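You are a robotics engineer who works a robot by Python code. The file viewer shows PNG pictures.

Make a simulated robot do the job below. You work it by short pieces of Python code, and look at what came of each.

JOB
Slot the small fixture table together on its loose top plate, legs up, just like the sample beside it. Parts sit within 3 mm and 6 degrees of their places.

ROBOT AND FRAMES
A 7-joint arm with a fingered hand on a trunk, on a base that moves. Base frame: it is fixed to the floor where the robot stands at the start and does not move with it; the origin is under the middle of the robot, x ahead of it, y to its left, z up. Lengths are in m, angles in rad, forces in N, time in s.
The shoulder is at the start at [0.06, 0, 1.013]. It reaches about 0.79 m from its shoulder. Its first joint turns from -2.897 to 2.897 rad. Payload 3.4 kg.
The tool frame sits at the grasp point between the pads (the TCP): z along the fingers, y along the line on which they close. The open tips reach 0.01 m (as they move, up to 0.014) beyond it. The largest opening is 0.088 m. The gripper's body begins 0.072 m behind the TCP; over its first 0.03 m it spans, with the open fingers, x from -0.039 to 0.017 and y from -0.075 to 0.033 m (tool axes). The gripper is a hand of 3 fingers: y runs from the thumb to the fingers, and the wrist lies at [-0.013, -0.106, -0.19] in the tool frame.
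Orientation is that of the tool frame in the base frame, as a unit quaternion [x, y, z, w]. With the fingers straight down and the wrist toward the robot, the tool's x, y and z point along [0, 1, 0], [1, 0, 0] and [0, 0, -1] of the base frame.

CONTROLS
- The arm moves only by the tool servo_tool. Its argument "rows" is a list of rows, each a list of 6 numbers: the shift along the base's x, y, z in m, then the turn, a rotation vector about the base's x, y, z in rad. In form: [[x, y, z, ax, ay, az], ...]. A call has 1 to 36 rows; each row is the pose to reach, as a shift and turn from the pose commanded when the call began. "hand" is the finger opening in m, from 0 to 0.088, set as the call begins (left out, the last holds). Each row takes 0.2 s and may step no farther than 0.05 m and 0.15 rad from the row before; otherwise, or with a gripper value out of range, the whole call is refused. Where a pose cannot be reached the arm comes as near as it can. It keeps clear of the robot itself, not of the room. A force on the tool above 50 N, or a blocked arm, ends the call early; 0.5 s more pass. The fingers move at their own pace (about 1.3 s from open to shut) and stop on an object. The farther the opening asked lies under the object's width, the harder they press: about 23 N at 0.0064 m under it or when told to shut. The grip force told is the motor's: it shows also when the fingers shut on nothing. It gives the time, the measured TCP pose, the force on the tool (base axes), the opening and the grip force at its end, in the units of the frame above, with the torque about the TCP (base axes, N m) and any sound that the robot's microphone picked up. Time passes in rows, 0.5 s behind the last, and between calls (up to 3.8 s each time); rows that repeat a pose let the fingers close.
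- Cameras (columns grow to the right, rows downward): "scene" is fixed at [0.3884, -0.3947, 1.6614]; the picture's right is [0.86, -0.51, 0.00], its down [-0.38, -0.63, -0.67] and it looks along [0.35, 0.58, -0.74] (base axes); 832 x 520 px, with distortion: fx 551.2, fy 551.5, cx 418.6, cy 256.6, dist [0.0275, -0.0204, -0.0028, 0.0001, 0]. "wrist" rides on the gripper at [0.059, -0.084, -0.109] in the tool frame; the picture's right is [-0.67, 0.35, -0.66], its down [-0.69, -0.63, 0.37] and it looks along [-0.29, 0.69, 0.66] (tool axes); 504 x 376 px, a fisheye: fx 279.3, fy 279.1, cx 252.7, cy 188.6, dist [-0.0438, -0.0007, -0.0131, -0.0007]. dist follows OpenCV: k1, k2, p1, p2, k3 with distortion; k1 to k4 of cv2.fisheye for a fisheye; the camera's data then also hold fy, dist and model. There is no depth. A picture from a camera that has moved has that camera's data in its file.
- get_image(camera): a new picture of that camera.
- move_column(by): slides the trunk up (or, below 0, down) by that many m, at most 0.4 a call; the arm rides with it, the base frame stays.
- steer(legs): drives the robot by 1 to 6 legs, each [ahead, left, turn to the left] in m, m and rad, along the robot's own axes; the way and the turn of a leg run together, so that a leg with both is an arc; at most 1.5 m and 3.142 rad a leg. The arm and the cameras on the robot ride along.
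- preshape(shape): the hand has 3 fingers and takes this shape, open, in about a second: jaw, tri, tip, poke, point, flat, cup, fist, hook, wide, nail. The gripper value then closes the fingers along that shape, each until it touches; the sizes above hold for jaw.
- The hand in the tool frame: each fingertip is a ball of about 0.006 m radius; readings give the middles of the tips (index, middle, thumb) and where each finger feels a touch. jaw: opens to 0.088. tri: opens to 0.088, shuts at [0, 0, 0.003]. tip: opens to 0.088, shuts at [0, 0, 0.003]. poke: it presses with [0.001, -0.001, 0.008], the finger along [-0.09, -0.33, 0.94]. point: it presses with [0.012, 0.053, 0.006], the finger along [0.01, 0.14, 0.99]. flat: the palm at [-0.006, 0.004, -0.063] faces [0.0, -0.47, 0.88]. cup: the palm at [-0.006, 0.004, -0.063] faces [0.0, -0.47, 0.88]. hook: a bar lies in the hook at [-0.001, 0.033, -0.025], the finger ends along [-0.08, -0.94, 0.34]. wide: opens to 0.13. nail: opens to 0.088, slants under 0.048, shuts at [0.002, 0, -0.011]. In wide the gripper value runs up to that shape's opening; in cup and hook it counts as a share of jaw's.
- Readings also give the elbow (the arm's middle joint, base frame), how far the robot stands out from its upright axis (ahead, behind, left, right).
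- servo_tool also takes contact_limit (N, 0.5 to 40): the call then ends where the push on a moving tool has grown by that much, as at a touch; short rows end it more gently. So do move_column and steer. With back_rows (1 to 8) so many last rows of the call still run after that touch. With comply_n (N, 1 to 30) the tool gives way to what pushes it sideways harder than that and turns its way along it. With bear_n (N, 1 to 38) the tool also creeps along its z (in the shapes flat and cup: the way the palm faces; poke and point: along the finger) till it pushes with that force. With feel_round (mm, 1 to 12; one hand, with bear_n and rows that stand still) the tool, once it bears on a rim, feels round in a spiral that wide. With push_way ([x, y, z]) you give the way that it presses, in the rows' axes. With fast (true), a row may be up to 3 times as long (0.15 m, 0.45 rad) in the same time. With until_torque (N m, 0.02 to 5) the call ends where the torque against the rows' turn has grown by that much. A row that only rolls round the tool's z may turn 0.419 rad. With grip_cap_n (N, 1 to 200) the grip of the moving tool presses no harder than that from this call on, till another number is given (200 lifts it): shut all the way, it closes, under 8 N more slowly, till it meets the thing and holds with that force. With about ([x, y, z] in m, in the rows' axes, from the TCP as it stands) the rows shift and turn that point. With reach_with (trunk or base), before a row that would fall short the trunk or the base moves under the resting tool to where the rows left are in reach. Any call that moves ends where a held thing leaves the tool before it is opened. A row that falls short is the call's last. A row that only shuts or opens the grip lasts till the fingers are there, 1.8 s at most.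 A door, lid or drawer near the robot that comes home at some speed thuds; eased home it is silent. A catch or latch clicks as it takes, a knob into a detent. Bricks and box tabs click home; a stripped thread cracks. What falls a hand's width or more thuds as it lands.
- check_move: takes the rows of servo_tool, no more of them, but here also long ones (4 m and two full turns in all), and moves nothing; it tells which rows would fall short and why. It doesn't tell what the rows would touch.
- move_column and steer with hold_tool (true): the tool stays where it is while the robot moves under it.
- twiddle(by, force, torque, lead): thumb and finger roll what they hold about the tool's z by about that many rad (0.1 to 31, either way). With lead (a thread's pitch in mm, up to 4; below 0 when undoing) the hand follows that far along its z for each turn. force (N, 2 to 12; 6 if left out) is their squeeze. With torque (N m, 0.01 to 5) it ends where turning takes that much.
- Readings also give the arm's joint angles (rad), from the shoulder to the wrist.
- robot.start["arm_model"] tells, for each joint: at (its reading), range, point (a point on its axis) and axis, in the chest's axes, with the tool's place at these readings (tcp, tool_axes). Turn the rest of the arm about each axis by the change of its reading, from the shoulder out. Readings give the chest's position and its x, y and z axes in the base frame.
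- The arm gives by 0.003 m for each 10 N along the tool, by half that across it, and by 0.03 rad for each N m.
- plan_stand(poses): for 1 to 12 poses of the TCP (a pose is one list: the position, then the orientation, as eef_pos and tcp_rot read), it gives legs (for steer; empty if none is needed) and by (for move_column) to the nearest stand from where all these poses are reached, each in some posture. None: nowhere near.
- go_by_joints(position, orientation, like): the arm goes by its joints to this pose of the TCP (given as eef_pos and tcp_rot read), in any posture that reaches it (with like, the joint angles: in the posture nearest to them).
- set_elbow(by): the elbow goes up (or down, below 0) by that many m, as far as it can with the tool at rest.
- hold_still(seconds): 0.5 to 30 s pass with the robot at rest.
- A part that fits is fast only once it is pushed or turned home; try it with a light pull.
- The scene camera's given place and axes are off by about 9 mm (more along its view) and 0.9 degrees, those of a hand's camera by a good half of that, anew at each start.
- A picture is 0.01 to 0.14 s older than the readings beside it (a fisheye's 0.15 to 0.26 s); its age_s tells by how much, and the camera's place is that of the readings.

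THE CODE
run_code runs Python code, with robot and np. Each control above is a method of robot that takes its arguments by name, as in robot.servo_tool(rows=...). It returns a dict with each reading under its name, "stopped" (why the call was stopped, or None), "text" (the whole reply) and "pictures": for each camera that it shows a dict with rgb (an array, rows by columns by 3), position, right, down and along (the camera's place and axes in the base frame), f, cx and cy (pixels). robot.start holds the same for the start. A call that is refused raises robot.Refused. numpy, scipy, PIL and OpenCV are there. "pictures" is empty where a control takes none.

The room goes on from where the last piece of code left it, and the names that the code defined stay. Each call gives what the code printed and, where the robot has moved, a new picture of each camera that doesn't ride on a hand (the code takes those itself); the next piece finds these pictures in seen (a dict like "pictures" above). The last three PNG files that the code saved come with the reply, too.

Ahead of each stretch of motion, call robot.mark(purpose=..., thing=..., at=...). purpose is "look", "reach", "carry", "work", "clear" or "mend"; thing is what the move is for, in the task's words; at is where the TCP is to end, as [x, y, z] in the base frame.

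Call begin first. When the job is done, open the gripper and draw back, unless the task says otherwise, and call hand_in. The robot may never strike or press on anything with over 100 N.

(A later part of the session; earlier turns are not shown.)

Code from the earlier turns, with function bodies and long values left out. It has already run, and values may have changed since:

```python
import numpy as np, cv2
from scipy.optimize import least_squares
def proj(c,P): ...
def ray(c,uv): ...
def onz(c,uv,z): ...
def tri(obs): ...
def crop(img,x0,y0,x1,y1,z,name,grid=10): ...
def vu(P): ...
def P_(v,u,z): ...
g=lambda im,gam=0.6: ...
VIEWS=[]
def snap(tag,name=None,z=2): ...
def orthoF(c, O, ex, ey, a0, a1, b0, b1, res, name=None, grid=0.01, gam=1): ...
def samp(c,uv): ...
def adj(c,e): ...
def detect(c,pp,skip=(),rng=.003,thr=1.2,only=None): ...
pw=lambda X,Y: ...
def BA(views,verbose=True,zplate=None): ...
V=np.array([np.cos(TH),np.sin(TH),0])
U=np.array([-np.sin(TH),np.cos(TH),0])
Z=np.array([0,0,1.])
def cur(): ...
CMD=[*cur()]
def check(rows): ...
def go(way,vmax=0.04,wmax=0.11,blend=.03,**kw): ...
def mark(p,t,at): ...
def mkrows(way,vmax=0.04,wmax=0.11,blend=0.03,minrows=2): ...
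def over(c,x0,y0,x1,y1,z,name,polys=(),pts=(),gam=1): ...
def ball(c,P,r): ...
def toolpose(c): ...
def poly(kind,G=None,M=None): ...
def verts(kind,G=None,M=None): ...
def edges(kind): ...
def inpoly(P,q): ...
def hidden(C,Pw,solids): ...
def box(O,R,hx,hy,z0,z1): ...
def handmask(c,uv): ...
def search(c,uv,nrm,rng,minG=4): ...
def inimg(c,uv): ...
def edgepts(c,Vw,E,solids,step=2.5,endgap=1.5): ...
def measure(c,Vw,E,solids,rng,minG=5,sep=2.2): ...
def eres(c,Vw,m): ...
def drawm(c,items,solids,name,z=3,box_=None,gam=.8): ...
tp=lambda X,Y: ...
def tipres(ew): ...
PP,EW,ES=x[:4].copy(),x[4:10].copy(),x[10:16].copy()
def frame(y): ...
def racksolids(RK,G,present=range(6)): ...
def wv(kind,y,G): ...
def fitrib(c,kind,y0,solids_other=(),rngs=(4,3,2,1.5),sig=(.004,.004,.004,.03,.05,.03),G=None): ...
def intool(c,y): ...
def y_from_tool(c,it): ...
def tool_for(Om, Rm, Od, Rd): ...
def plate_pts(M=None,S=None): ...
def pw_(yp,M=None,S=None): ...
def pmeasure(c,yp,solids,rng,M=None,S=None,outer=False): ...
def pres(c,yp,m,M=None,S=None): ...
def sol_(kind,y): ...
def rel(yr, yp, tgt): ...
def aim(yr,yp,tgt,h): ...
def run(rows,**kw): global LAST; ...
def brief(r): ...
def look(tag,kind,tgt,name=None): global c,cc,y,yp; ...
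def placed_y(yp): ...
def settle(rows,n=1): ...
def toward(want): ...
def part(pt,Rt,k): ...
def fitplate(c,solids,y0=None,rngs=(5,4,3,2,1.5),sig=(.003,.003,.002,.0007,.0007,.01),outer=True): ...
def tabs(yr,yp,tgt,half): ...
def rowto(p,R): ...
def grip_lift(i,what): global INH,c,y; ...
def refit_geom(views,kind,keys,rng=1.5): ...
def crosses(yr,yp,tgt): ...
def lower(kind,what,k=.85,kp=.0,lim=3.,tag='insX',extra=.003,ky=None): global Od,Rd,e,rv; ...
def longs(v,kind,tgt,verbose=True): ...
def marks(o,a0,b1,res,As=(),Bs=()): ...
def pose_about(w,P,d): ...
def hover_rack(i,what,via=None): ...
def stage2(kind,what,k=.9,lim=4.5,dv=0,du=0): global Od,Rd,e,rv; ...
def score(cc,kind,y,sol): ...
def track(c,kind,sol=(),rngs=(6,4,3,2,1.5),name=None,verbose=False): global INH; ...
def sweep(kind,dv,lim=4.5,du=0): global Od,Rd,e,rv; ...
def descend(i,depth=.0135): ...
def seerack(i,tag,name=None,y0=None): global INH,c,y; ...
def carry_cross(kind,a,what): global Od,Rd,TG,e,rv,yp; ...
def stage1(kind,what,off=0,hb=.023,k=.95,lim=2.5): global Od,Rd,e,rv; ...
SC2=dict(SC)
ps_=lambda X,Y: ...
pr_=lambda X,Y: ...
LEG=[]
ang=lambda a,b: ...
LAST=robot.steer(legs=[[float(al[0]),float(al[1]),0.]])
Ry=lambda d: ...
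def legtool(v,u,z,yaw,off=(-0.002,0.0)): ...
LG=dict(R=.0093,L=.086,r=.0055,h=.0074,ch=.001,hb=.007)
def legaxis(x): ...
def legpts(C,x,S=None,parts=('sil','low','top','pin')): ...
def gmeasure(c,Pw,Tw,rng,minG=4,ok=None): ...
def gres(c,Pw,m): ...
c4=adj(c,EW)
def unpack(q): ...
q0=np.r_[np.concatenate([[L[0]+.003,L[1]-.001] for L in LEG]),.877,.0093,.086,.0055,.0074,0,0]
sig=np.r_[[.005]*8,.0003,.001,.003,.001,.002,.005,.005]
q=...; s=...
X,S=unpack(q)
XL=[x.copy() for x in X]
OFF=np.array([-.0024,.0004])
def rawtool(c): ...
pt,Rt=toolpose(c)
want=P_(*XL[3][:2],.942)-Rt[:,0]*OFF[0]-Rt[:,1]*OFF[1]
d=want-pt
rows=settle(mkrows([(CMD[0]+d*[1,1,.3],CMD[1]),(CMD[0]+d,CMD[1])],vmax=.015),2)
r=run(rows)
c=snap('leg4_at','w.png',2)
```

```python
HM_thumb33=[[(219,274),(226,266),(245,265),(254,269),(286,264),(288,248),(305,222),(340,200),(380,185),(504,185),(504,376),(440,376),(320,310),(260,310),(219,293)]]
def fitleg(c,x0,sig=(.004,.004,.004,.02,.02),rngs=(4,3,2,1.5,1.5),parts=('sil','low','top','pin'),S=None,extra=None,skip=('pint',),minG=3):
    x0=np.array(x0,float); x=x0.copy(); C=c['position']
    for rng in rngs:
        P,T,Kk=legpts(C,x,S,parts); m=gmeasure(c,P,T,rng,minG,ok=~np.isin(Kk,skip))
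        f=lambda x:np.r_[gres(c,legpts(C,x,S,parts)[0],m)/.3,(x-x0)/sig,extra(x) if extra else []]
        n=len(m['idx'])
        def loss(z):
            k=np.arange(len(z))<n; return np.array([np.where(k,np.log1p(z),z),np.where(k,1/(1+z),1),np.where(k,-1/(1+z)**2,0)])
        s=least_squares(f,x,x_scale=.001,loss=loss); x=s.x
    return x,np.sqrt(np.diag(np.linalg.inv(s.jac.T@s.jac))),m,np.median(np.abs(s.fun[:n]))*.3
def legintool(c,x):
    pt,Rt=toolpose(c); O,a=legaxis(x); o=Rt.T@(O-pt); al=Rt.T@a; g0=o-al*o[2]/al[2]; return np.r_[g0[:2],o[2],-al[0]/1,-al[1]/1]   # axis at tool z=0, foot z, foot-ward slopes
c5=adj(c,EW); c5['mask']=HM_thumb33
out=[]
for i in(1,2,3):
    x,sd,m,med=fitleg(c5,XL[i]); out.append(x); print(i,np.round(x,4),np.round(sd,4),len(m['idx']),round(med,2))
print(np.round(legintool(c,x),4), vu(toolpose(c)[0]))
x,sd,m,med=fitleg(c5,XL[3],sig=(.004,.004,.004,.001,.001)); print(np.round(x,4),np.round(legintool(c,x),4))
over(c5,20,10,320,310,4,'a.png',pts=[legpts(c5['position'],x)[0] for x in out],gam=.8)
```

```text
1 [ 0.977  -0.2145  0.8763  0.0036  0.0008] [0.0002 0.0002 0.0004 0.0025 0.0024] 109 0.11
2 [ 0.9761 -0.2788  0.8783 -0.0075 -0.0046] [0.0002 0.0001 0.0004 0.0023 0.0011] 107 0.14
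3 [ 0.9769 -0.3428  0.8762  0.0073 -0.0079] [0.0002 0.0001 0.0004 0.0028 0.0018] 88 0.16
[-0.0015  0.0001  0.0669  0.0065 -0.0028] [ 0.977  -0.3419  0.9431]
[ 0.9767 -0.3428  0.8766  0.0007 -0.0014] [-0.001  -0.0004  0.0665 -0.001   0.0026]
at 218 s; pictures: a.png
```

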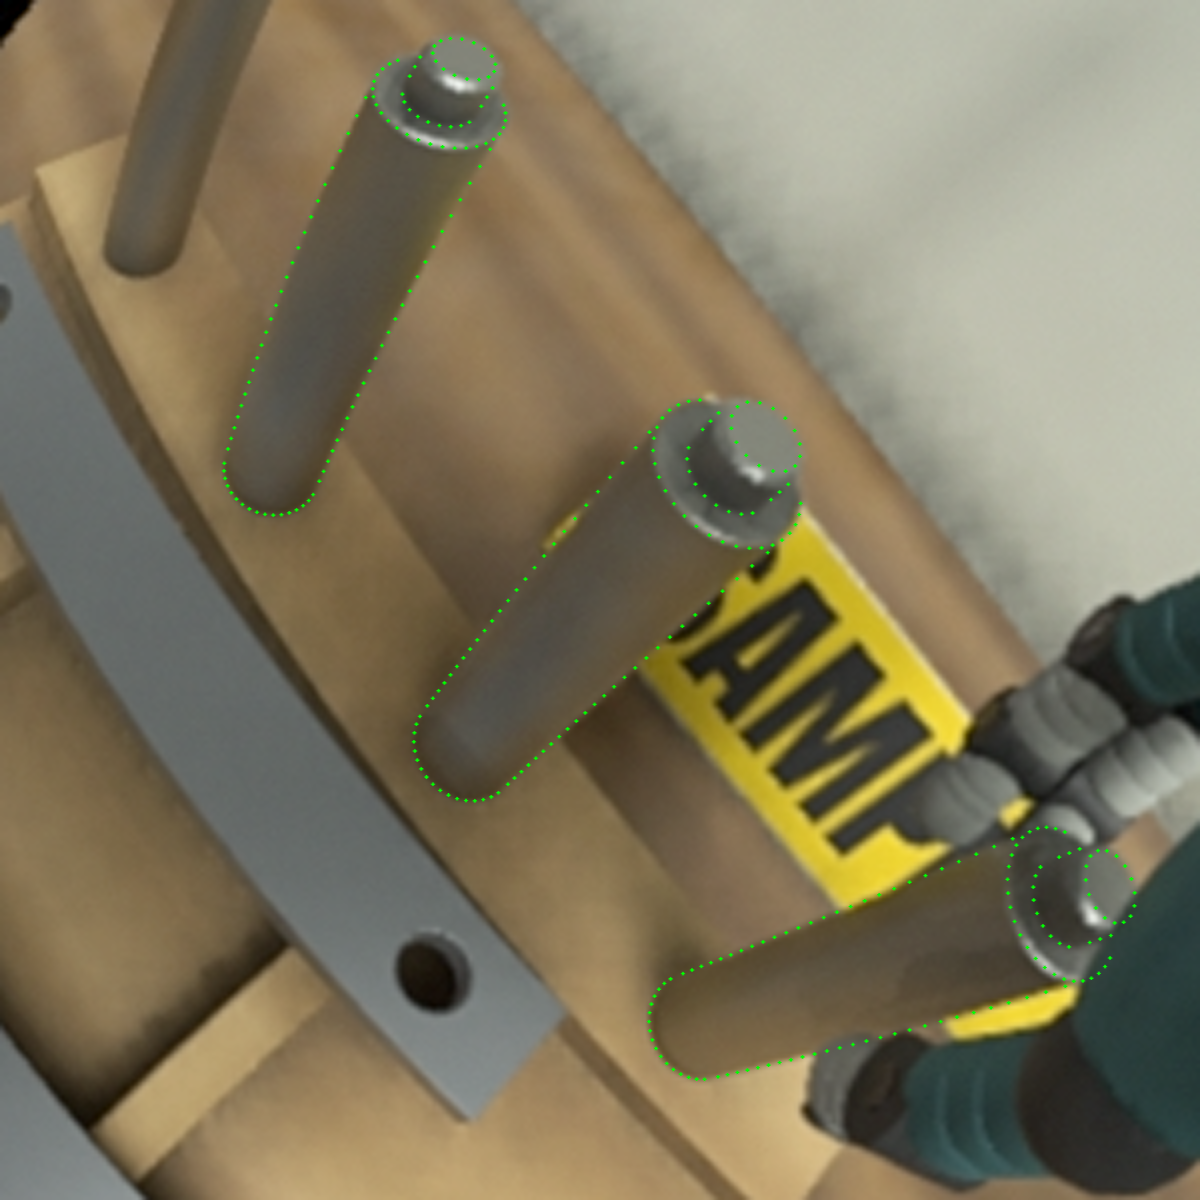

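```python
Rt=CMD[1]; d=Rt[:,0]*.0011-Rt[:,1]*.0004
r=run([[*d,0,0,0]]*4,hand=0); print(r['text'])
mark('carry','first leg',P_(.6013,-.3106,.925))
r=run([[0,0,z,0,0,0] for z in(.001,.003,.006,.010,.016,.024)]); print(r['text'])
c=snap('leg4_lift','w.png',2)
```

```text
t 219.6 stop:  | vuz [ 0.9768 -0.3426  0.9425] cmd [ 0.9748 -0.3411  0.9427] F [0.3 0.2 0.2] mean T [0.03 0.   0.02] open 0.0128 grip 17.9 q [0.679, 1.082, 0.909, 0.756, -0.572, 0.923, -0.333]
  * touch: [[0.0033, 0.0073, 0.0028], [-0.0079, 0.0115, 0.0036], [-0.0011, -0.0075, 0.0021]]
time: 219.6
eef_pos: [1.0325, -0.0739, 0.9425]
tcp_rot: [0.536, 0.844, -0.001, 0.0]
force: [-1.6, 0.8, 0.2]
mean force: [0.28, 0.26, 0.23]
wrist_torque: [0.03, 0.01, 0.02]
opening: 0.0128
grasp_force: 17.9
shape: jaw
fingertips: [[0.0064, 0.0087, 0.0031], [-0.0092, 0.014, 0.0026], [-0.0007, -0.0109, 0.0018]]
touch: [[0.0033, 0.0073, 0.0028], [-0.0079, 0.0115, 0.0036], [-0.0011, -0.0075, 0.0021]]
joint angles: [0.679, 1.082, 0.909, 0.756, -0.572, 0.923, -0.333]
elbow: [0.6321, -0.1622, 1.1173]
joints allow a turn about the tool's z of: [1.222, -0.175]
trunk travel left (down, up): [-0.487, 0.103]
robot x, y, heading: [0.3398, -0.1092, 0.289]
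stands out: [0.722, 0.275, 0.279, 0.275]
chest position: [0.3432, -0.1121, 1.0136]
chest axes: [[0.9601, 0.2796, -0.0001], [-0.2796, 0.9601, -0.0001], [0.0001, 0.0001, 1.0]]
t 220.7 stop: stopped in row 4: the held thing left the tool; the commanded pose is  | vuz [ 0.9756 -0.3411  0.9452] cmd [ 0.9748 -0.3411  0.9452] F [-0.3 -0.   0.5]  T [-0.01 -0.01 -0.06] open 0.0003 grip 10.1 q [0.677, 1.075, 0.908, 0.757, -0.569, 0.927, -0.332]
time: 220.7
eef_pos: [1.031, -0.0728, 0.9452]
tcp_rot: [0.536, 0.844, -0.001, 0.0]
force: [-0.3, -0.1, 0.5]
wrist_torque: [-0.01, -0.01, -0.06]
opening: 0.0003
grasp_force: 10.1
shape: jaw
fingertips: [[0.0051, 0.0051, 0.0035], [-0.009, 0.0062, 0.0046], [-0.0006, -0.0049, 0.0033]]
joint angles: [0.677, 1.075, 0.908, 0.757, -0.569, 0.927, -0.332]
elbow: [0.6308, -0.1603, 1.1192]
joints allow a turn about the tool's z of: [1.222, -0.175]
trunk travel left (down, up): [-0.487, 0.103]
robot x, y, heading: [0.3398, -0.1092, 0.289]
stands out: [0.714, 0.275, 0.279, 0.275]
chest position: [0.3432, -0.1121, 1.0136]
chest axes: [[0.9601, 0.2796, -0.0001], [-0.2796, 0.9601, -0.0001], [0.0001, 0.0001, 1.0]]
stopped in row 4: the held thing left the tool; the commanded pose is now the measured one
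at 221 s; pictures: scene, w.png
```

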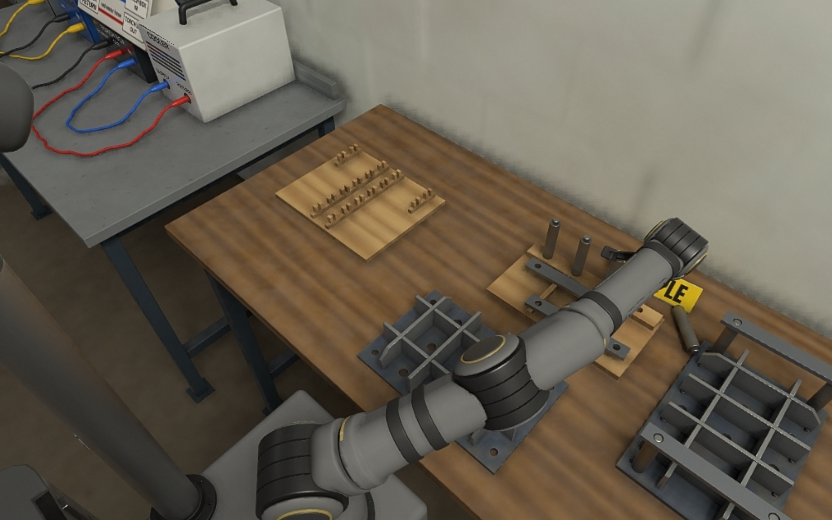

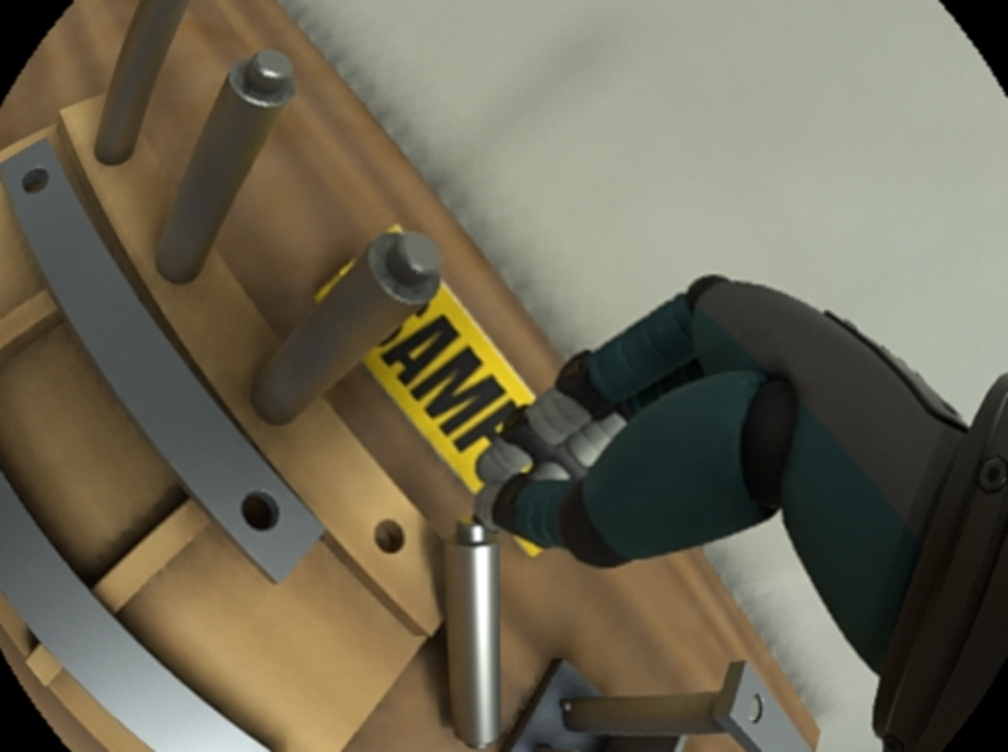

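```python
cs=robot.get_image(camera='scene')['pictures']['scene']
c=snap('fallen','w.png',2)
crop(g(cs['rgb'],.8),630,260,760,380,9,'a.png')
crop(g(c['rgb'],.8),190,240,320,376,8,'b.png')
T3=np.array([[0.0033, 0.0073], [-0.0079, 0.0115], [-0.0011, -0.0075]])
s=least_squares(lambda x:np.linalg.norm(T3-x[:2],axis=1)-x[2],[0,0,.01]); print(s.x)
cp=[v for v in VIEWS if v['tag']=='leg4_at'][0]; pt,Rt=toolpose(cp)
print(proj(adj(cp,EW),pt+np.array(cp['tips'])@Rt.T), proj(cp,pt+np.array(cp['tips'])@Rt.T))
print(cp['tips'])
```

```text
[-0.0052  0.0018  0.0101]
[[259.0661 209.8719]
 [275.7044 227.5153]
 [234.4854 282.2128]] [[252.5722 206.193 ]
 [269.1644 223.9932]
 [226.0489 277.2467]]
[[0.0051, 0.0234, 0.0028], [-0.0103, 0.0225, 0.0027], [-0.0001, -0.0244, 0.0027]]
at 221 s; pictures: w.png, a.png, b.png
```

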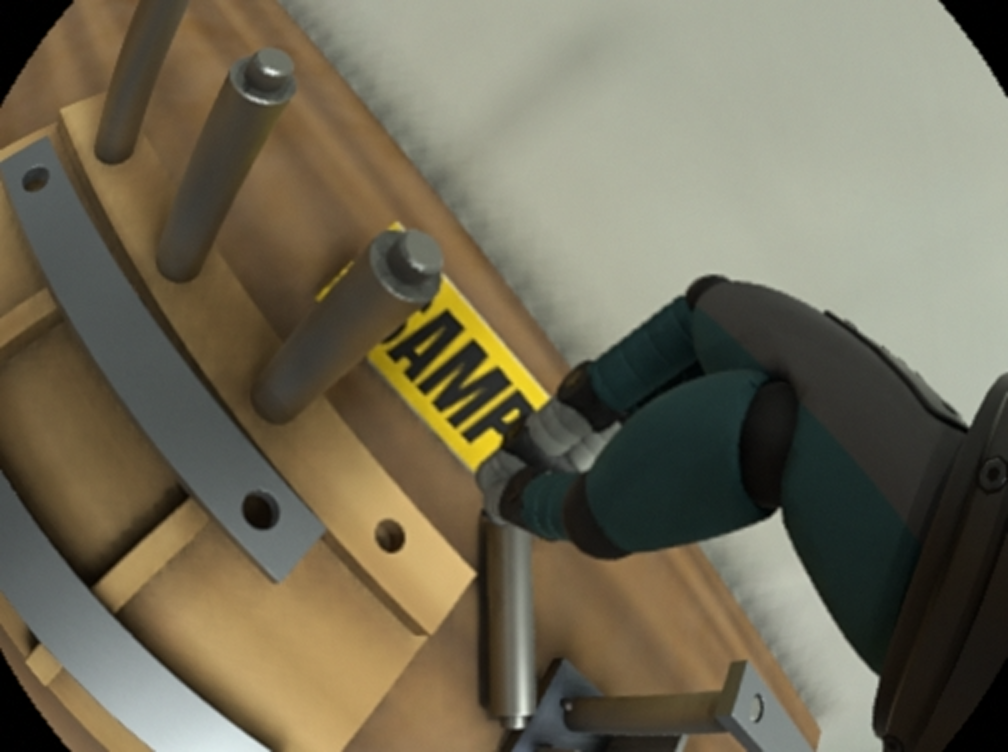

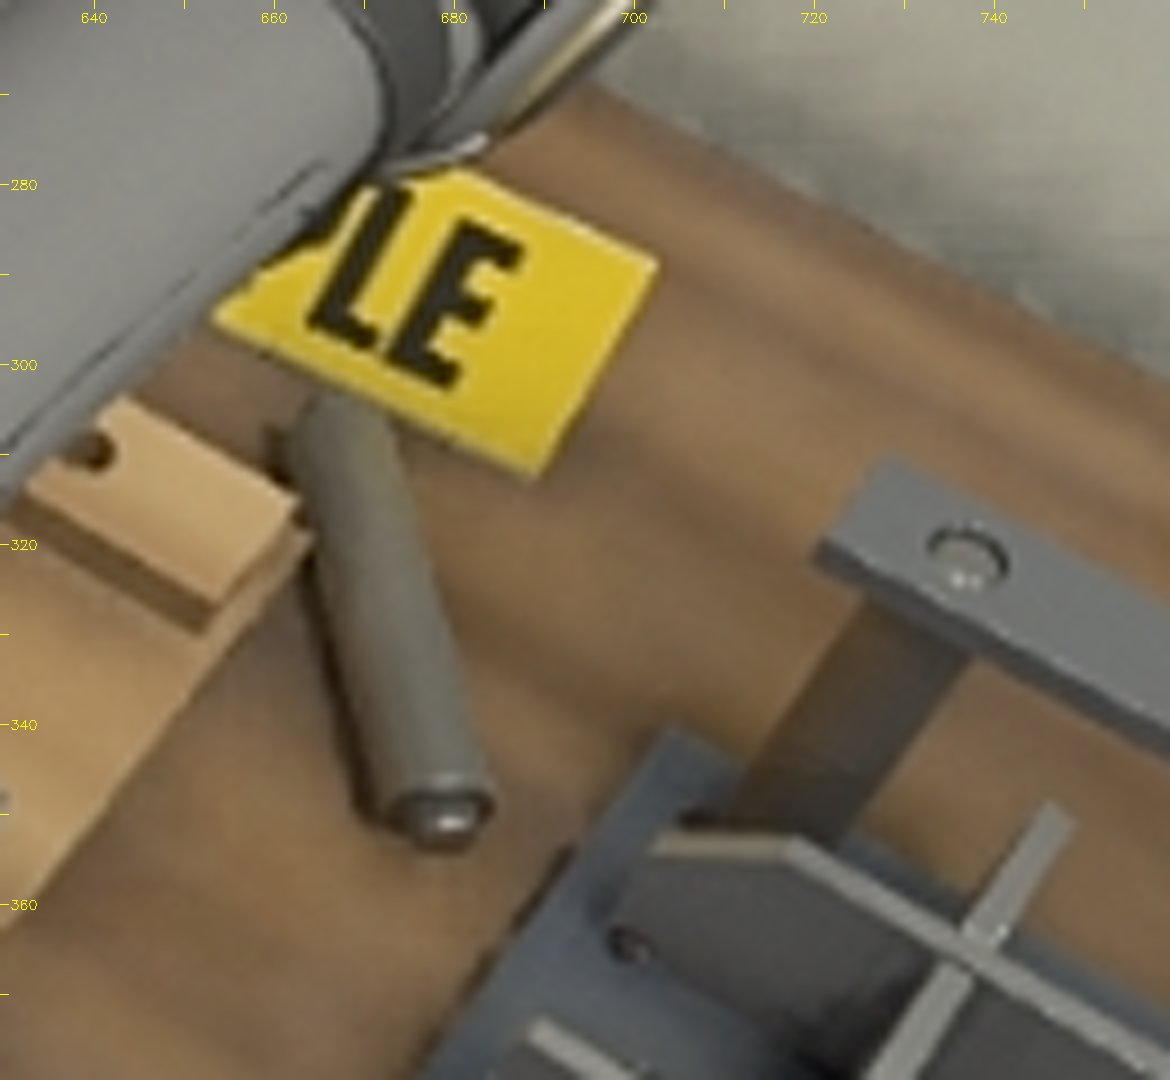

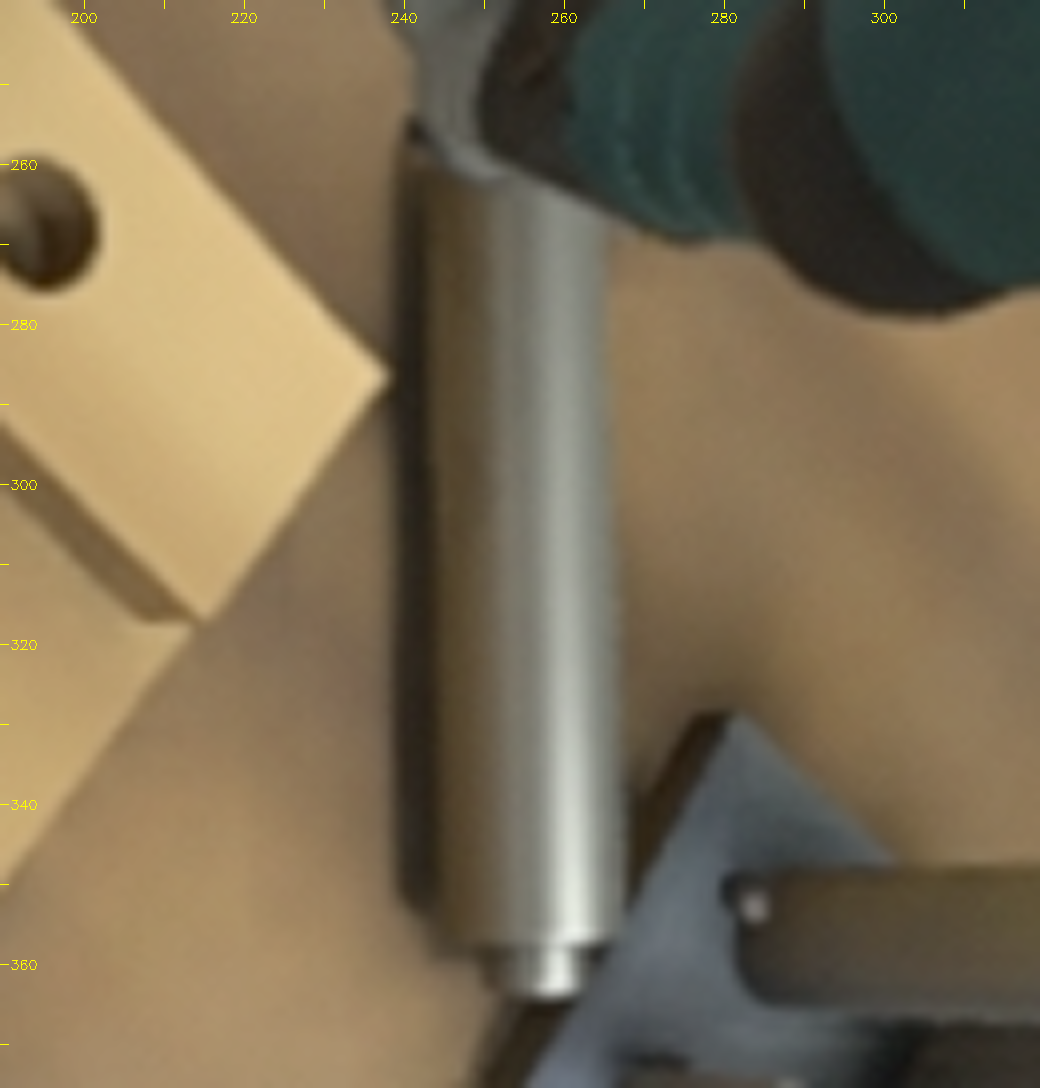

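```python
cs2=robot.get_image(camera='scene')['pictures']['scene']; c=snap('fallen2')
print(np.abs(cs2['rgb'].astype(int)-cs['rgb'])[290:370,650:700].mean(), np.abs(c['rgb'].astype(int)-VIEWS[-2]['rgb'])[250:370,230:280].mean())
cw=adj(c,EW); ce=adj(cs2,ES)
print('SC2 vs ES',vu(SC2['position']),vu(ce['position']))
S2=dict(SC2,rgb=cs2['rgb']); S2.pop('spl',None); S2.pop('lin',None)
print([k for k in SC2.keys()])
for nm,a,b in [('near end shoulder centre',(256.3,358),(678.5,349)),('rack corner top',(238,286),(662.5,315)),('rack near corner top',(215,317),(653,326.3)),('rack hole',(195,267.5),(639,309.5)),('sample plate corner',(282,328.5),(704,340)),('sample bar corner',(373,330),(728,310)),('sample bar hole',(378,354),(737,322))]:
    P,e=tri([(cw,a),(S2,b)]); print(nm,vu(P),e)
for z in (.852,.856): print('sign lower corners',z,vu(onz(S2,(689.5,312.3),z)[0]),vu(onz(S2,(653,294.5),z)[0]))
orthoF(S2,P_(0,0,.8615),-U,V,.30,.58,.84,1.10,.00025,'a.png',gam=.8)
cw['mask']=None
orthoF(cw,P_(0,0,.8615),-U,V,.30,.58,.84,1.10,.00025,'b.png',gam=.8)
st=[v for v in VIEWS if v['tag']=='leg4_lift'][0]
crop(g(st['rgb'],.8),200,245,280,376,9,'c.png')
```

```text
0.811 2.7779444444444445
SC2 vs ES [ 0.275  -0.4736  1.6634] [ 0.271  -0.4741  1.6652]
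['position', 'right', 'down', 'along', 'f', 'cx', 'cy', 'fy', 'dist', 'model', 'age_s', 'rgb', 'lin', 'spl', 'det']
near end shoulder centre [ 0.9554 -0.4341  0.8686] [array([-5.4,  1.9]), array([ 2.5, -1.6])]
rack corner top [ 0.9938 -0.3808  0.8745] [array([-1.1,  0.4]), array([ 0.4, -0.3])]
rack near corner top [ 0.96   -0.3802  0.8743] [array([-1. ,  0.2]), array([ 0.4, -0.2])]
rack hole [ 0.9781 -0.3446  0.8728] [array([-0.6,  0.1]), array([ 0.3, -0.1])]
sample plate corner [ 1.0065 -0.4559  0.8578] [array([-0.6,  0.3]), array([ 0.3, -0.3])]
sample bar corner [ 0.9986 -0.4611  0.955 ] [array([-0.4,  0.4]), array([ 0.1, -0.2])]
sample bar hole [ 0.986  -0.4808  0.9546] [array([-0.9,  0.7]), array([ 0.3, -0.5])]
sign lower corners 0.852 [ 1.0515 -0.4108  0.852 ] [ 1.0456 -0.3429  0.852 ]
sign lower corners 0.856 [ 1.0477 -0.4111  0.856 ] [ 1.0418 -0.3436  0.856 ]
at 221 s; pictures: a.png, b.png, c.png
```

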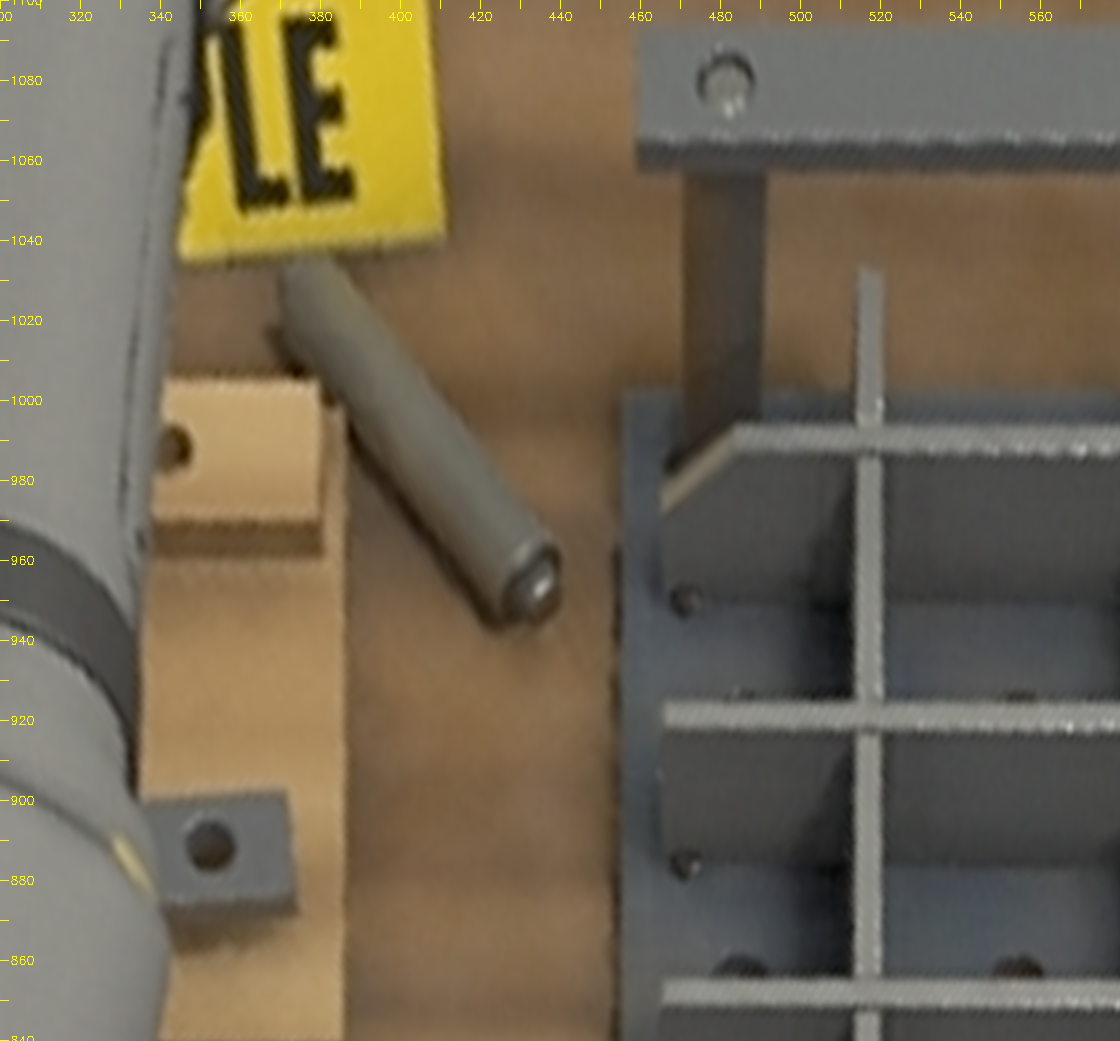

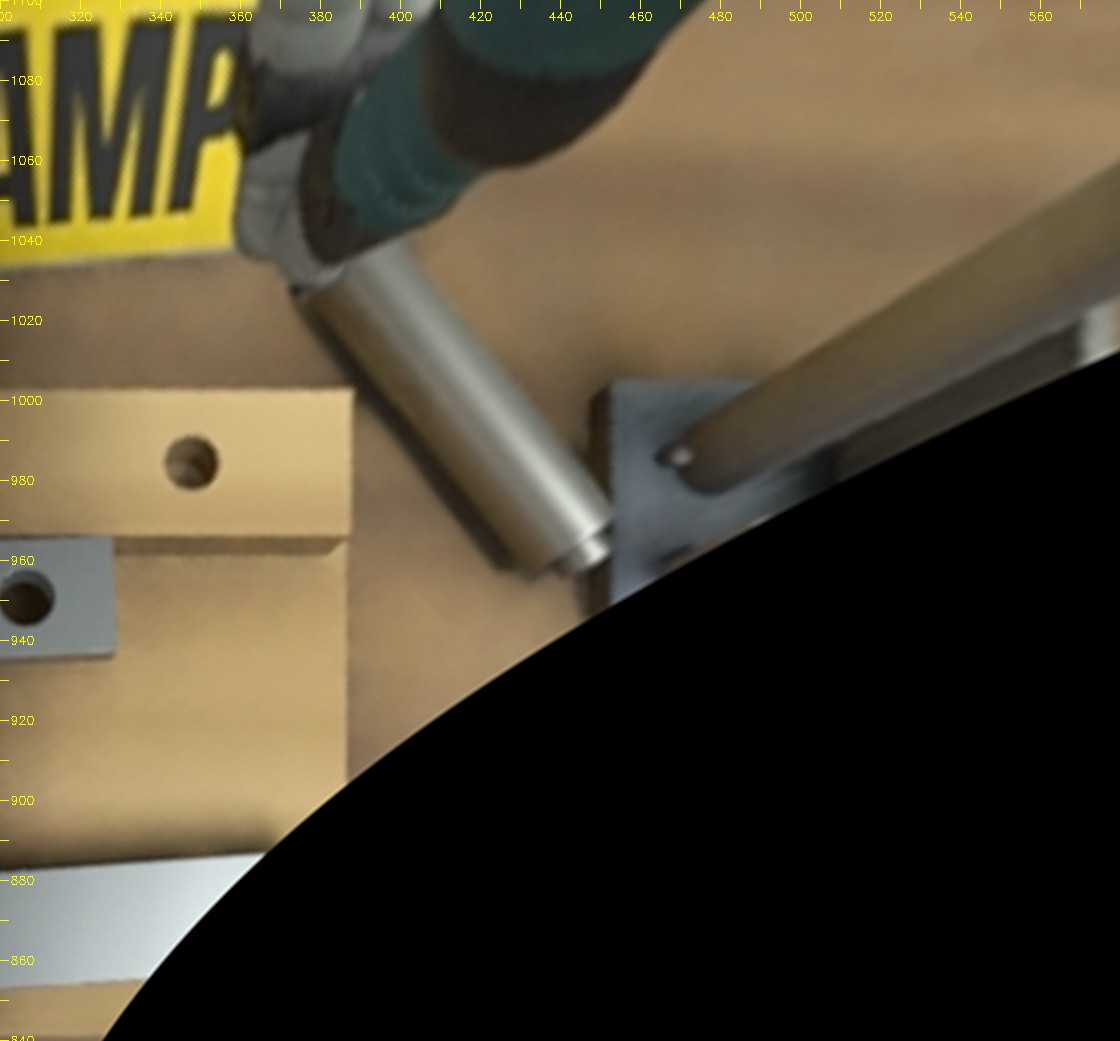

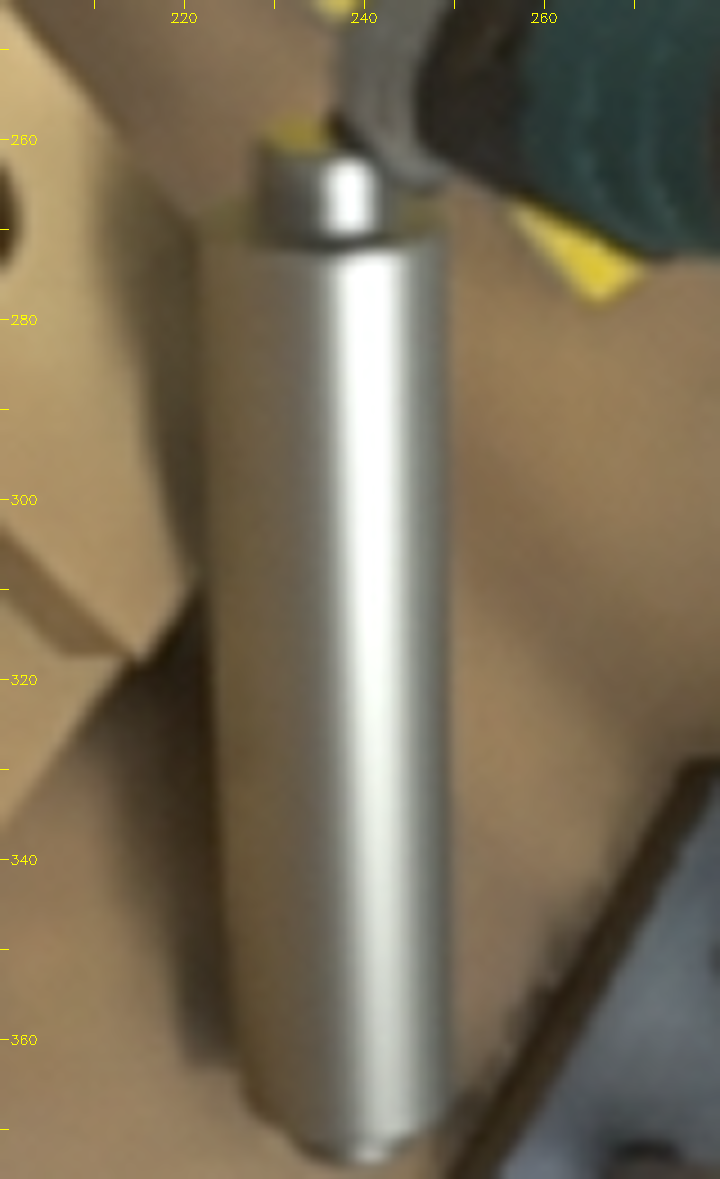

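```python
CMD[0]=np.array(LAST['eef_pos']); CMD[1]=Ry(10)
mark('reach','leg',P_(.977,-.279,.942))
rows=mkrows([(P_(.976,-.338,.99),Ry(10)),(P_(.9765,-.279,.994),Ry(10))],vmax=.03)
r=run(rows)
r=robot.preshape(shape='tip'); LAST=r; print(r['text'])
c=snap('leg3_hover','w.png',2)
```

```text
t 223.1 stop:  | vuz [ 0.9767 -0.2787  0.993 ] cmd [ 0.9765 -0.279   0.994 ] F [ 0.5  0.1 -0.4]  T [ 0.03  0.02 -0.04] open 0.0003 grip 23.1 q [0.579, 0.955, 0.876, 0.792, -0.564, 0.969, -0.19]
time: 224.0
eef_pos: [1.0157, -0.0123, 0.9927]
tcp_rot: [0.535, 0.845, 0.0, -0.001]
force: [-0.5, 0.5, 0.0]
wrist_torque: [-0.03, -0.03, 0.02]
opening: 0.0775
grasp_force: 0.0
shape: tip
fingertips: [[0.002, 0.0471, 0.003], [-0.0082, -0.0039, -0.0377], [0.0004, -0.0439, 0.0027]]
joint angles: [0.579, 0.956, 0.876, 0.791, -0.564, 0.97, -0.192]
elbow: [0.6232, -0.133, 1.1477]
trunk travel left (down, up): [-0.487, 0.103]
robot x, y, heading: [0.3398, -0.1092, 0.289]
stands out: [0.729, 0.275, 0.279, 0.275]
chest position: [0.3432, -0.112, 1.0136]
chest axes: [[0.9601, 0.2796, -0.0001], [-0.2796, 0.9601, -0.0002], [0.0, 0.0002, 1.0]]
at 224 s; pictures: scene, w.png
```

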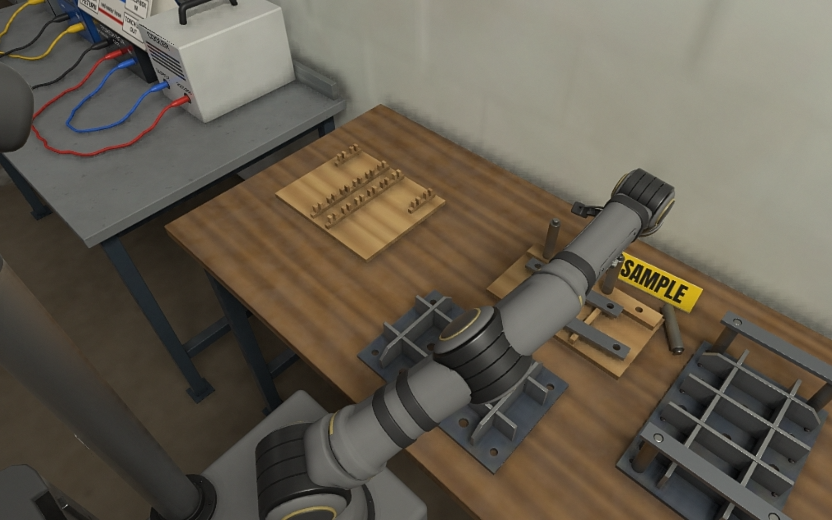

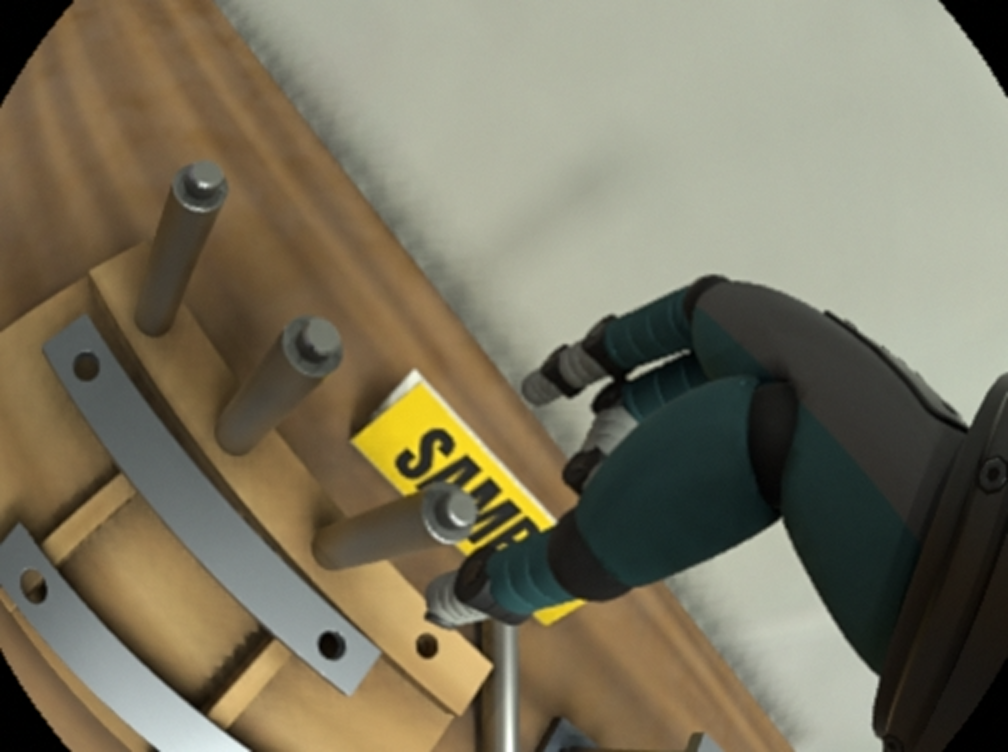

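```python
cw=adj(c,EW); pt,Rt=toolpose(c)
def onx(cw,uv,x0,pt,Rt):
    C=Rt.T@(cw['position']-pt); d=ray(cw,uv)@Rt; t=(x0-C[0])/d[:,0]; return C+d*t[:,None]
crop(g(c['rgb'],.6),240,140,370,270,9,'a.png')
for nm,uv in [('DIP',(290,235)),('DIP low',(282,238)),('DIP low2',(287,246)),('PIP',(305,199)),('PIP low',(296,203)),('mid',(298,222))]:
    print(nm,np.round(onx(cw,[uv],-.009,pt,Rt)[0],4))
print(proj(cw,pt+np.array(c['tips'])@Rt.T))
cw['mask']=[[(210,305),(216,286),(232,275),(275,262),(290,245),(305,222),(340,200),(380,185),(504,185),(504,376),(440,376),(320,300),(262,313),(215,316)]]
for i in(0,1,2):
    x,sd,m,med=fitleg(cw,XL[i],sig=(.004,.004,.001,.002,.002),rngs=(5,4,3,2,1.5)); print(i,np.round(x,4),len(m['idx']),round(med,2))
print(np.round(legintool(c,x),4),vu(pt))
```

```text
DIP [-0.009   0.0089 -0.0147]
DIP low [-0.009   0.0088 -0.0088]
DIP low2 [-0.009   0.001  -0.0153]
PIP [-0.009   0.0367 -0.0174]
PIP low [-0.009   0.0368 -0.0102]
mid [-0.009   0.0174 -0.0177]
[[273.8915 188.2245]
 [319.3653 240.7481]
 [218.0253 314.7429]]
0 [ 0.9773 -0.1514  0.8763 -0.     -0.0014] 109 0.13
1 [ 0.9772 -0.2153  0.8759  0.0009 -0.0031] 108 0.12
2 [ 0.9769 -0.2794  0.8762  0.0001 -0.0018] 109 0.2
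[-0.0002 -0.0003  0.1164  0.0005  0.0018] [ 0.9772 -0.2794  0.9926]
at 224 s; pictures: a.png
```

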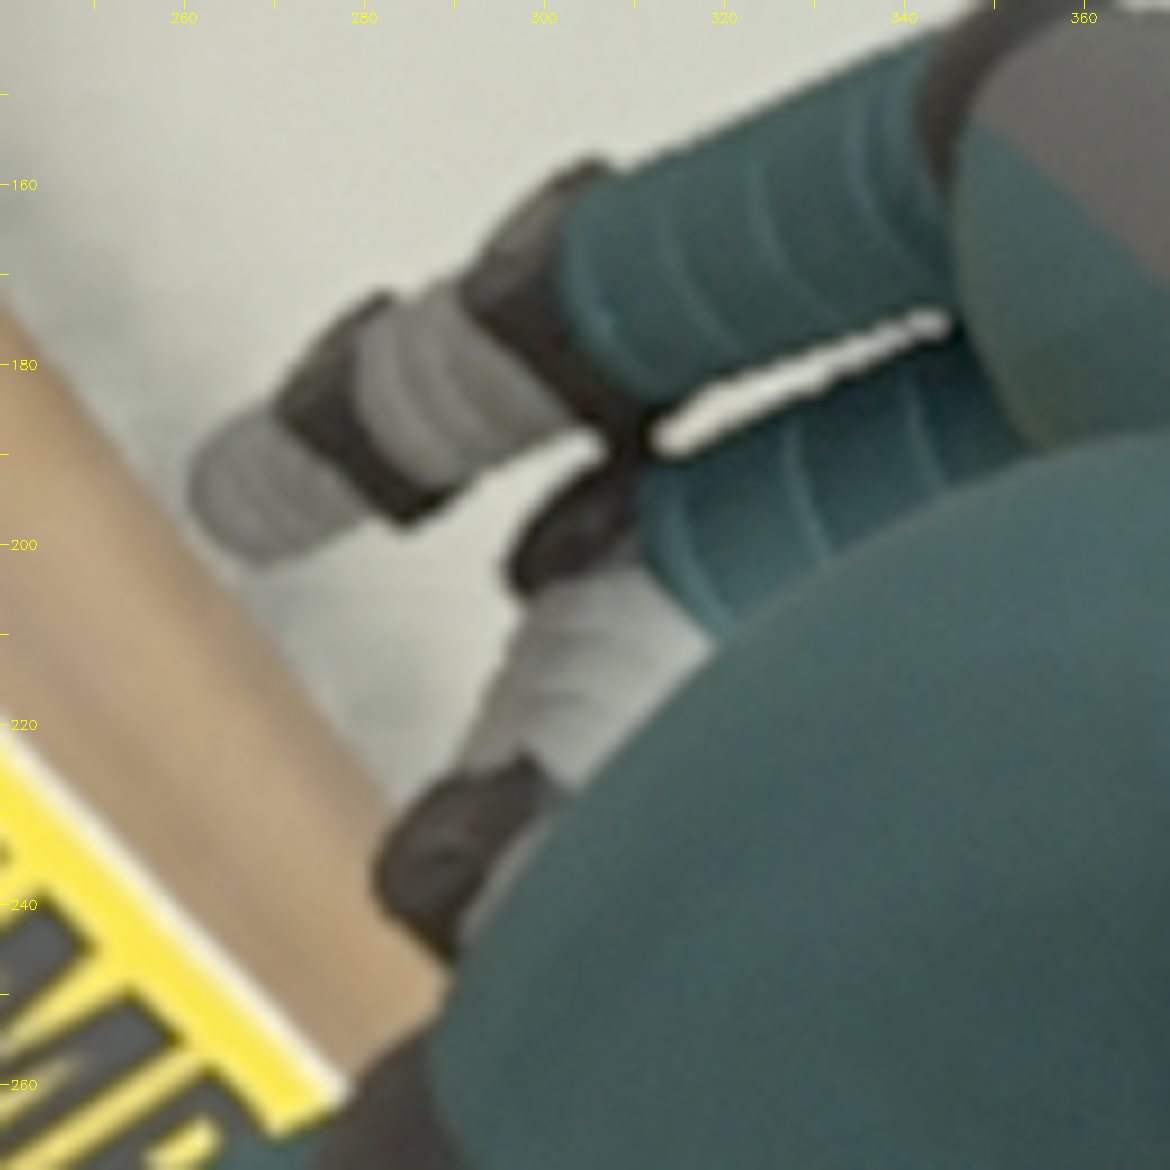

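```python
dz=.9585-pt[2]
rows=settle(np.array([[0,0,dz*f,0,0,0] for f in(.1,.3,.55,.8,.95,1)]),2)
r=run(rows,hand=.028); print(r['text'])
c=snap('leg3_at','w.png',2); cw=adj(c,EW)
HM_tip28=[[(219,270),(226,262),(245,260),(254,264),(286,260),(286,248),(280,235),(290,222),(300,200),(380,185),(504,185),(504,376),(440,376),(320,310),(260,310),(219,290)]]
cw['mask']=HM_tip28
x,sd,m,med=fitleg(cw,XL[2],sig=(.004,.004,.001,.002,.002),rngs=(5,4,3,2,1.5)); print(np.round(x,4),len(m['idx']),round(med,2)); print(np.round(legintool(c,x),4),vu(toolpose(c)[0]))
over(cw,150,170,330,320,6,'a.png',pts=[legpts(cw['position'],x)[0],toolpose(c)[0]+np.array(c['tips'])@toolpose(c)[1].T],gam=.7)
```

```text
t 226.3 stop:  | vuz [ 0.9782 -0.2783  0.9591] cmd [ 0.9765 -0.279   0.9599] F [ 0.  -0.1  0.2] mean T [-0.01 -0.02  0.  ] open 0.029 grip 0.1 q [0.616, 0.96, 0.857, 0.909, -0.565, 0.862, -0.175]
time: 226.3
eef_pos: [1.017, -0.0115, 0.9591]
tcp_rot: [0.535, 0.845, 0.0, -0.001]
force: [0.0, -0.5, 0.0]
mean force: [0.03, -0.1, 0.16]
wrist_torque: [-0.01, -0.02, 0.0]
opening: 0.029
grasp_force: 0.1
shape: tip
fingertips: [[0.0001, 0.021, 0.0026], [-0.0068, -0.0038, -0.0392], [-0.0002, -0.0213, 0.002]]
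joint angles: [0.616, 0.96, 0.857, 0.909, -0.565, 0.862, -0.175]
elbow: [0.6225, -0.1439, 1.1448]
joints allow a turn about the tool's z of: [1.222, -0.349]
trunk travel left (down, up): [-0.487, 0.103]
robot x, y, heading: [0.3398, -0.1092, 0.289]
stands out: [0.714, 0.275, 0.279, 0.275]
chest position: [0.3432, -0.112, 1.0136]
chest axes: [[0.9601, 0.2796, -0.0001], [-0.2796, 0.9601, -0.0002], [0.0, 0.0002, 1.0]]
[ 0.9765 -0.2793  0.8757 -0.0007 -0.0017] 98 0.24
[-0.0004  0.0001  0.0824  0.0003  0.0042] [ 0.9762 -0.279   0.9581]
at 226 s; pictures: scene, w.png, a.png
```

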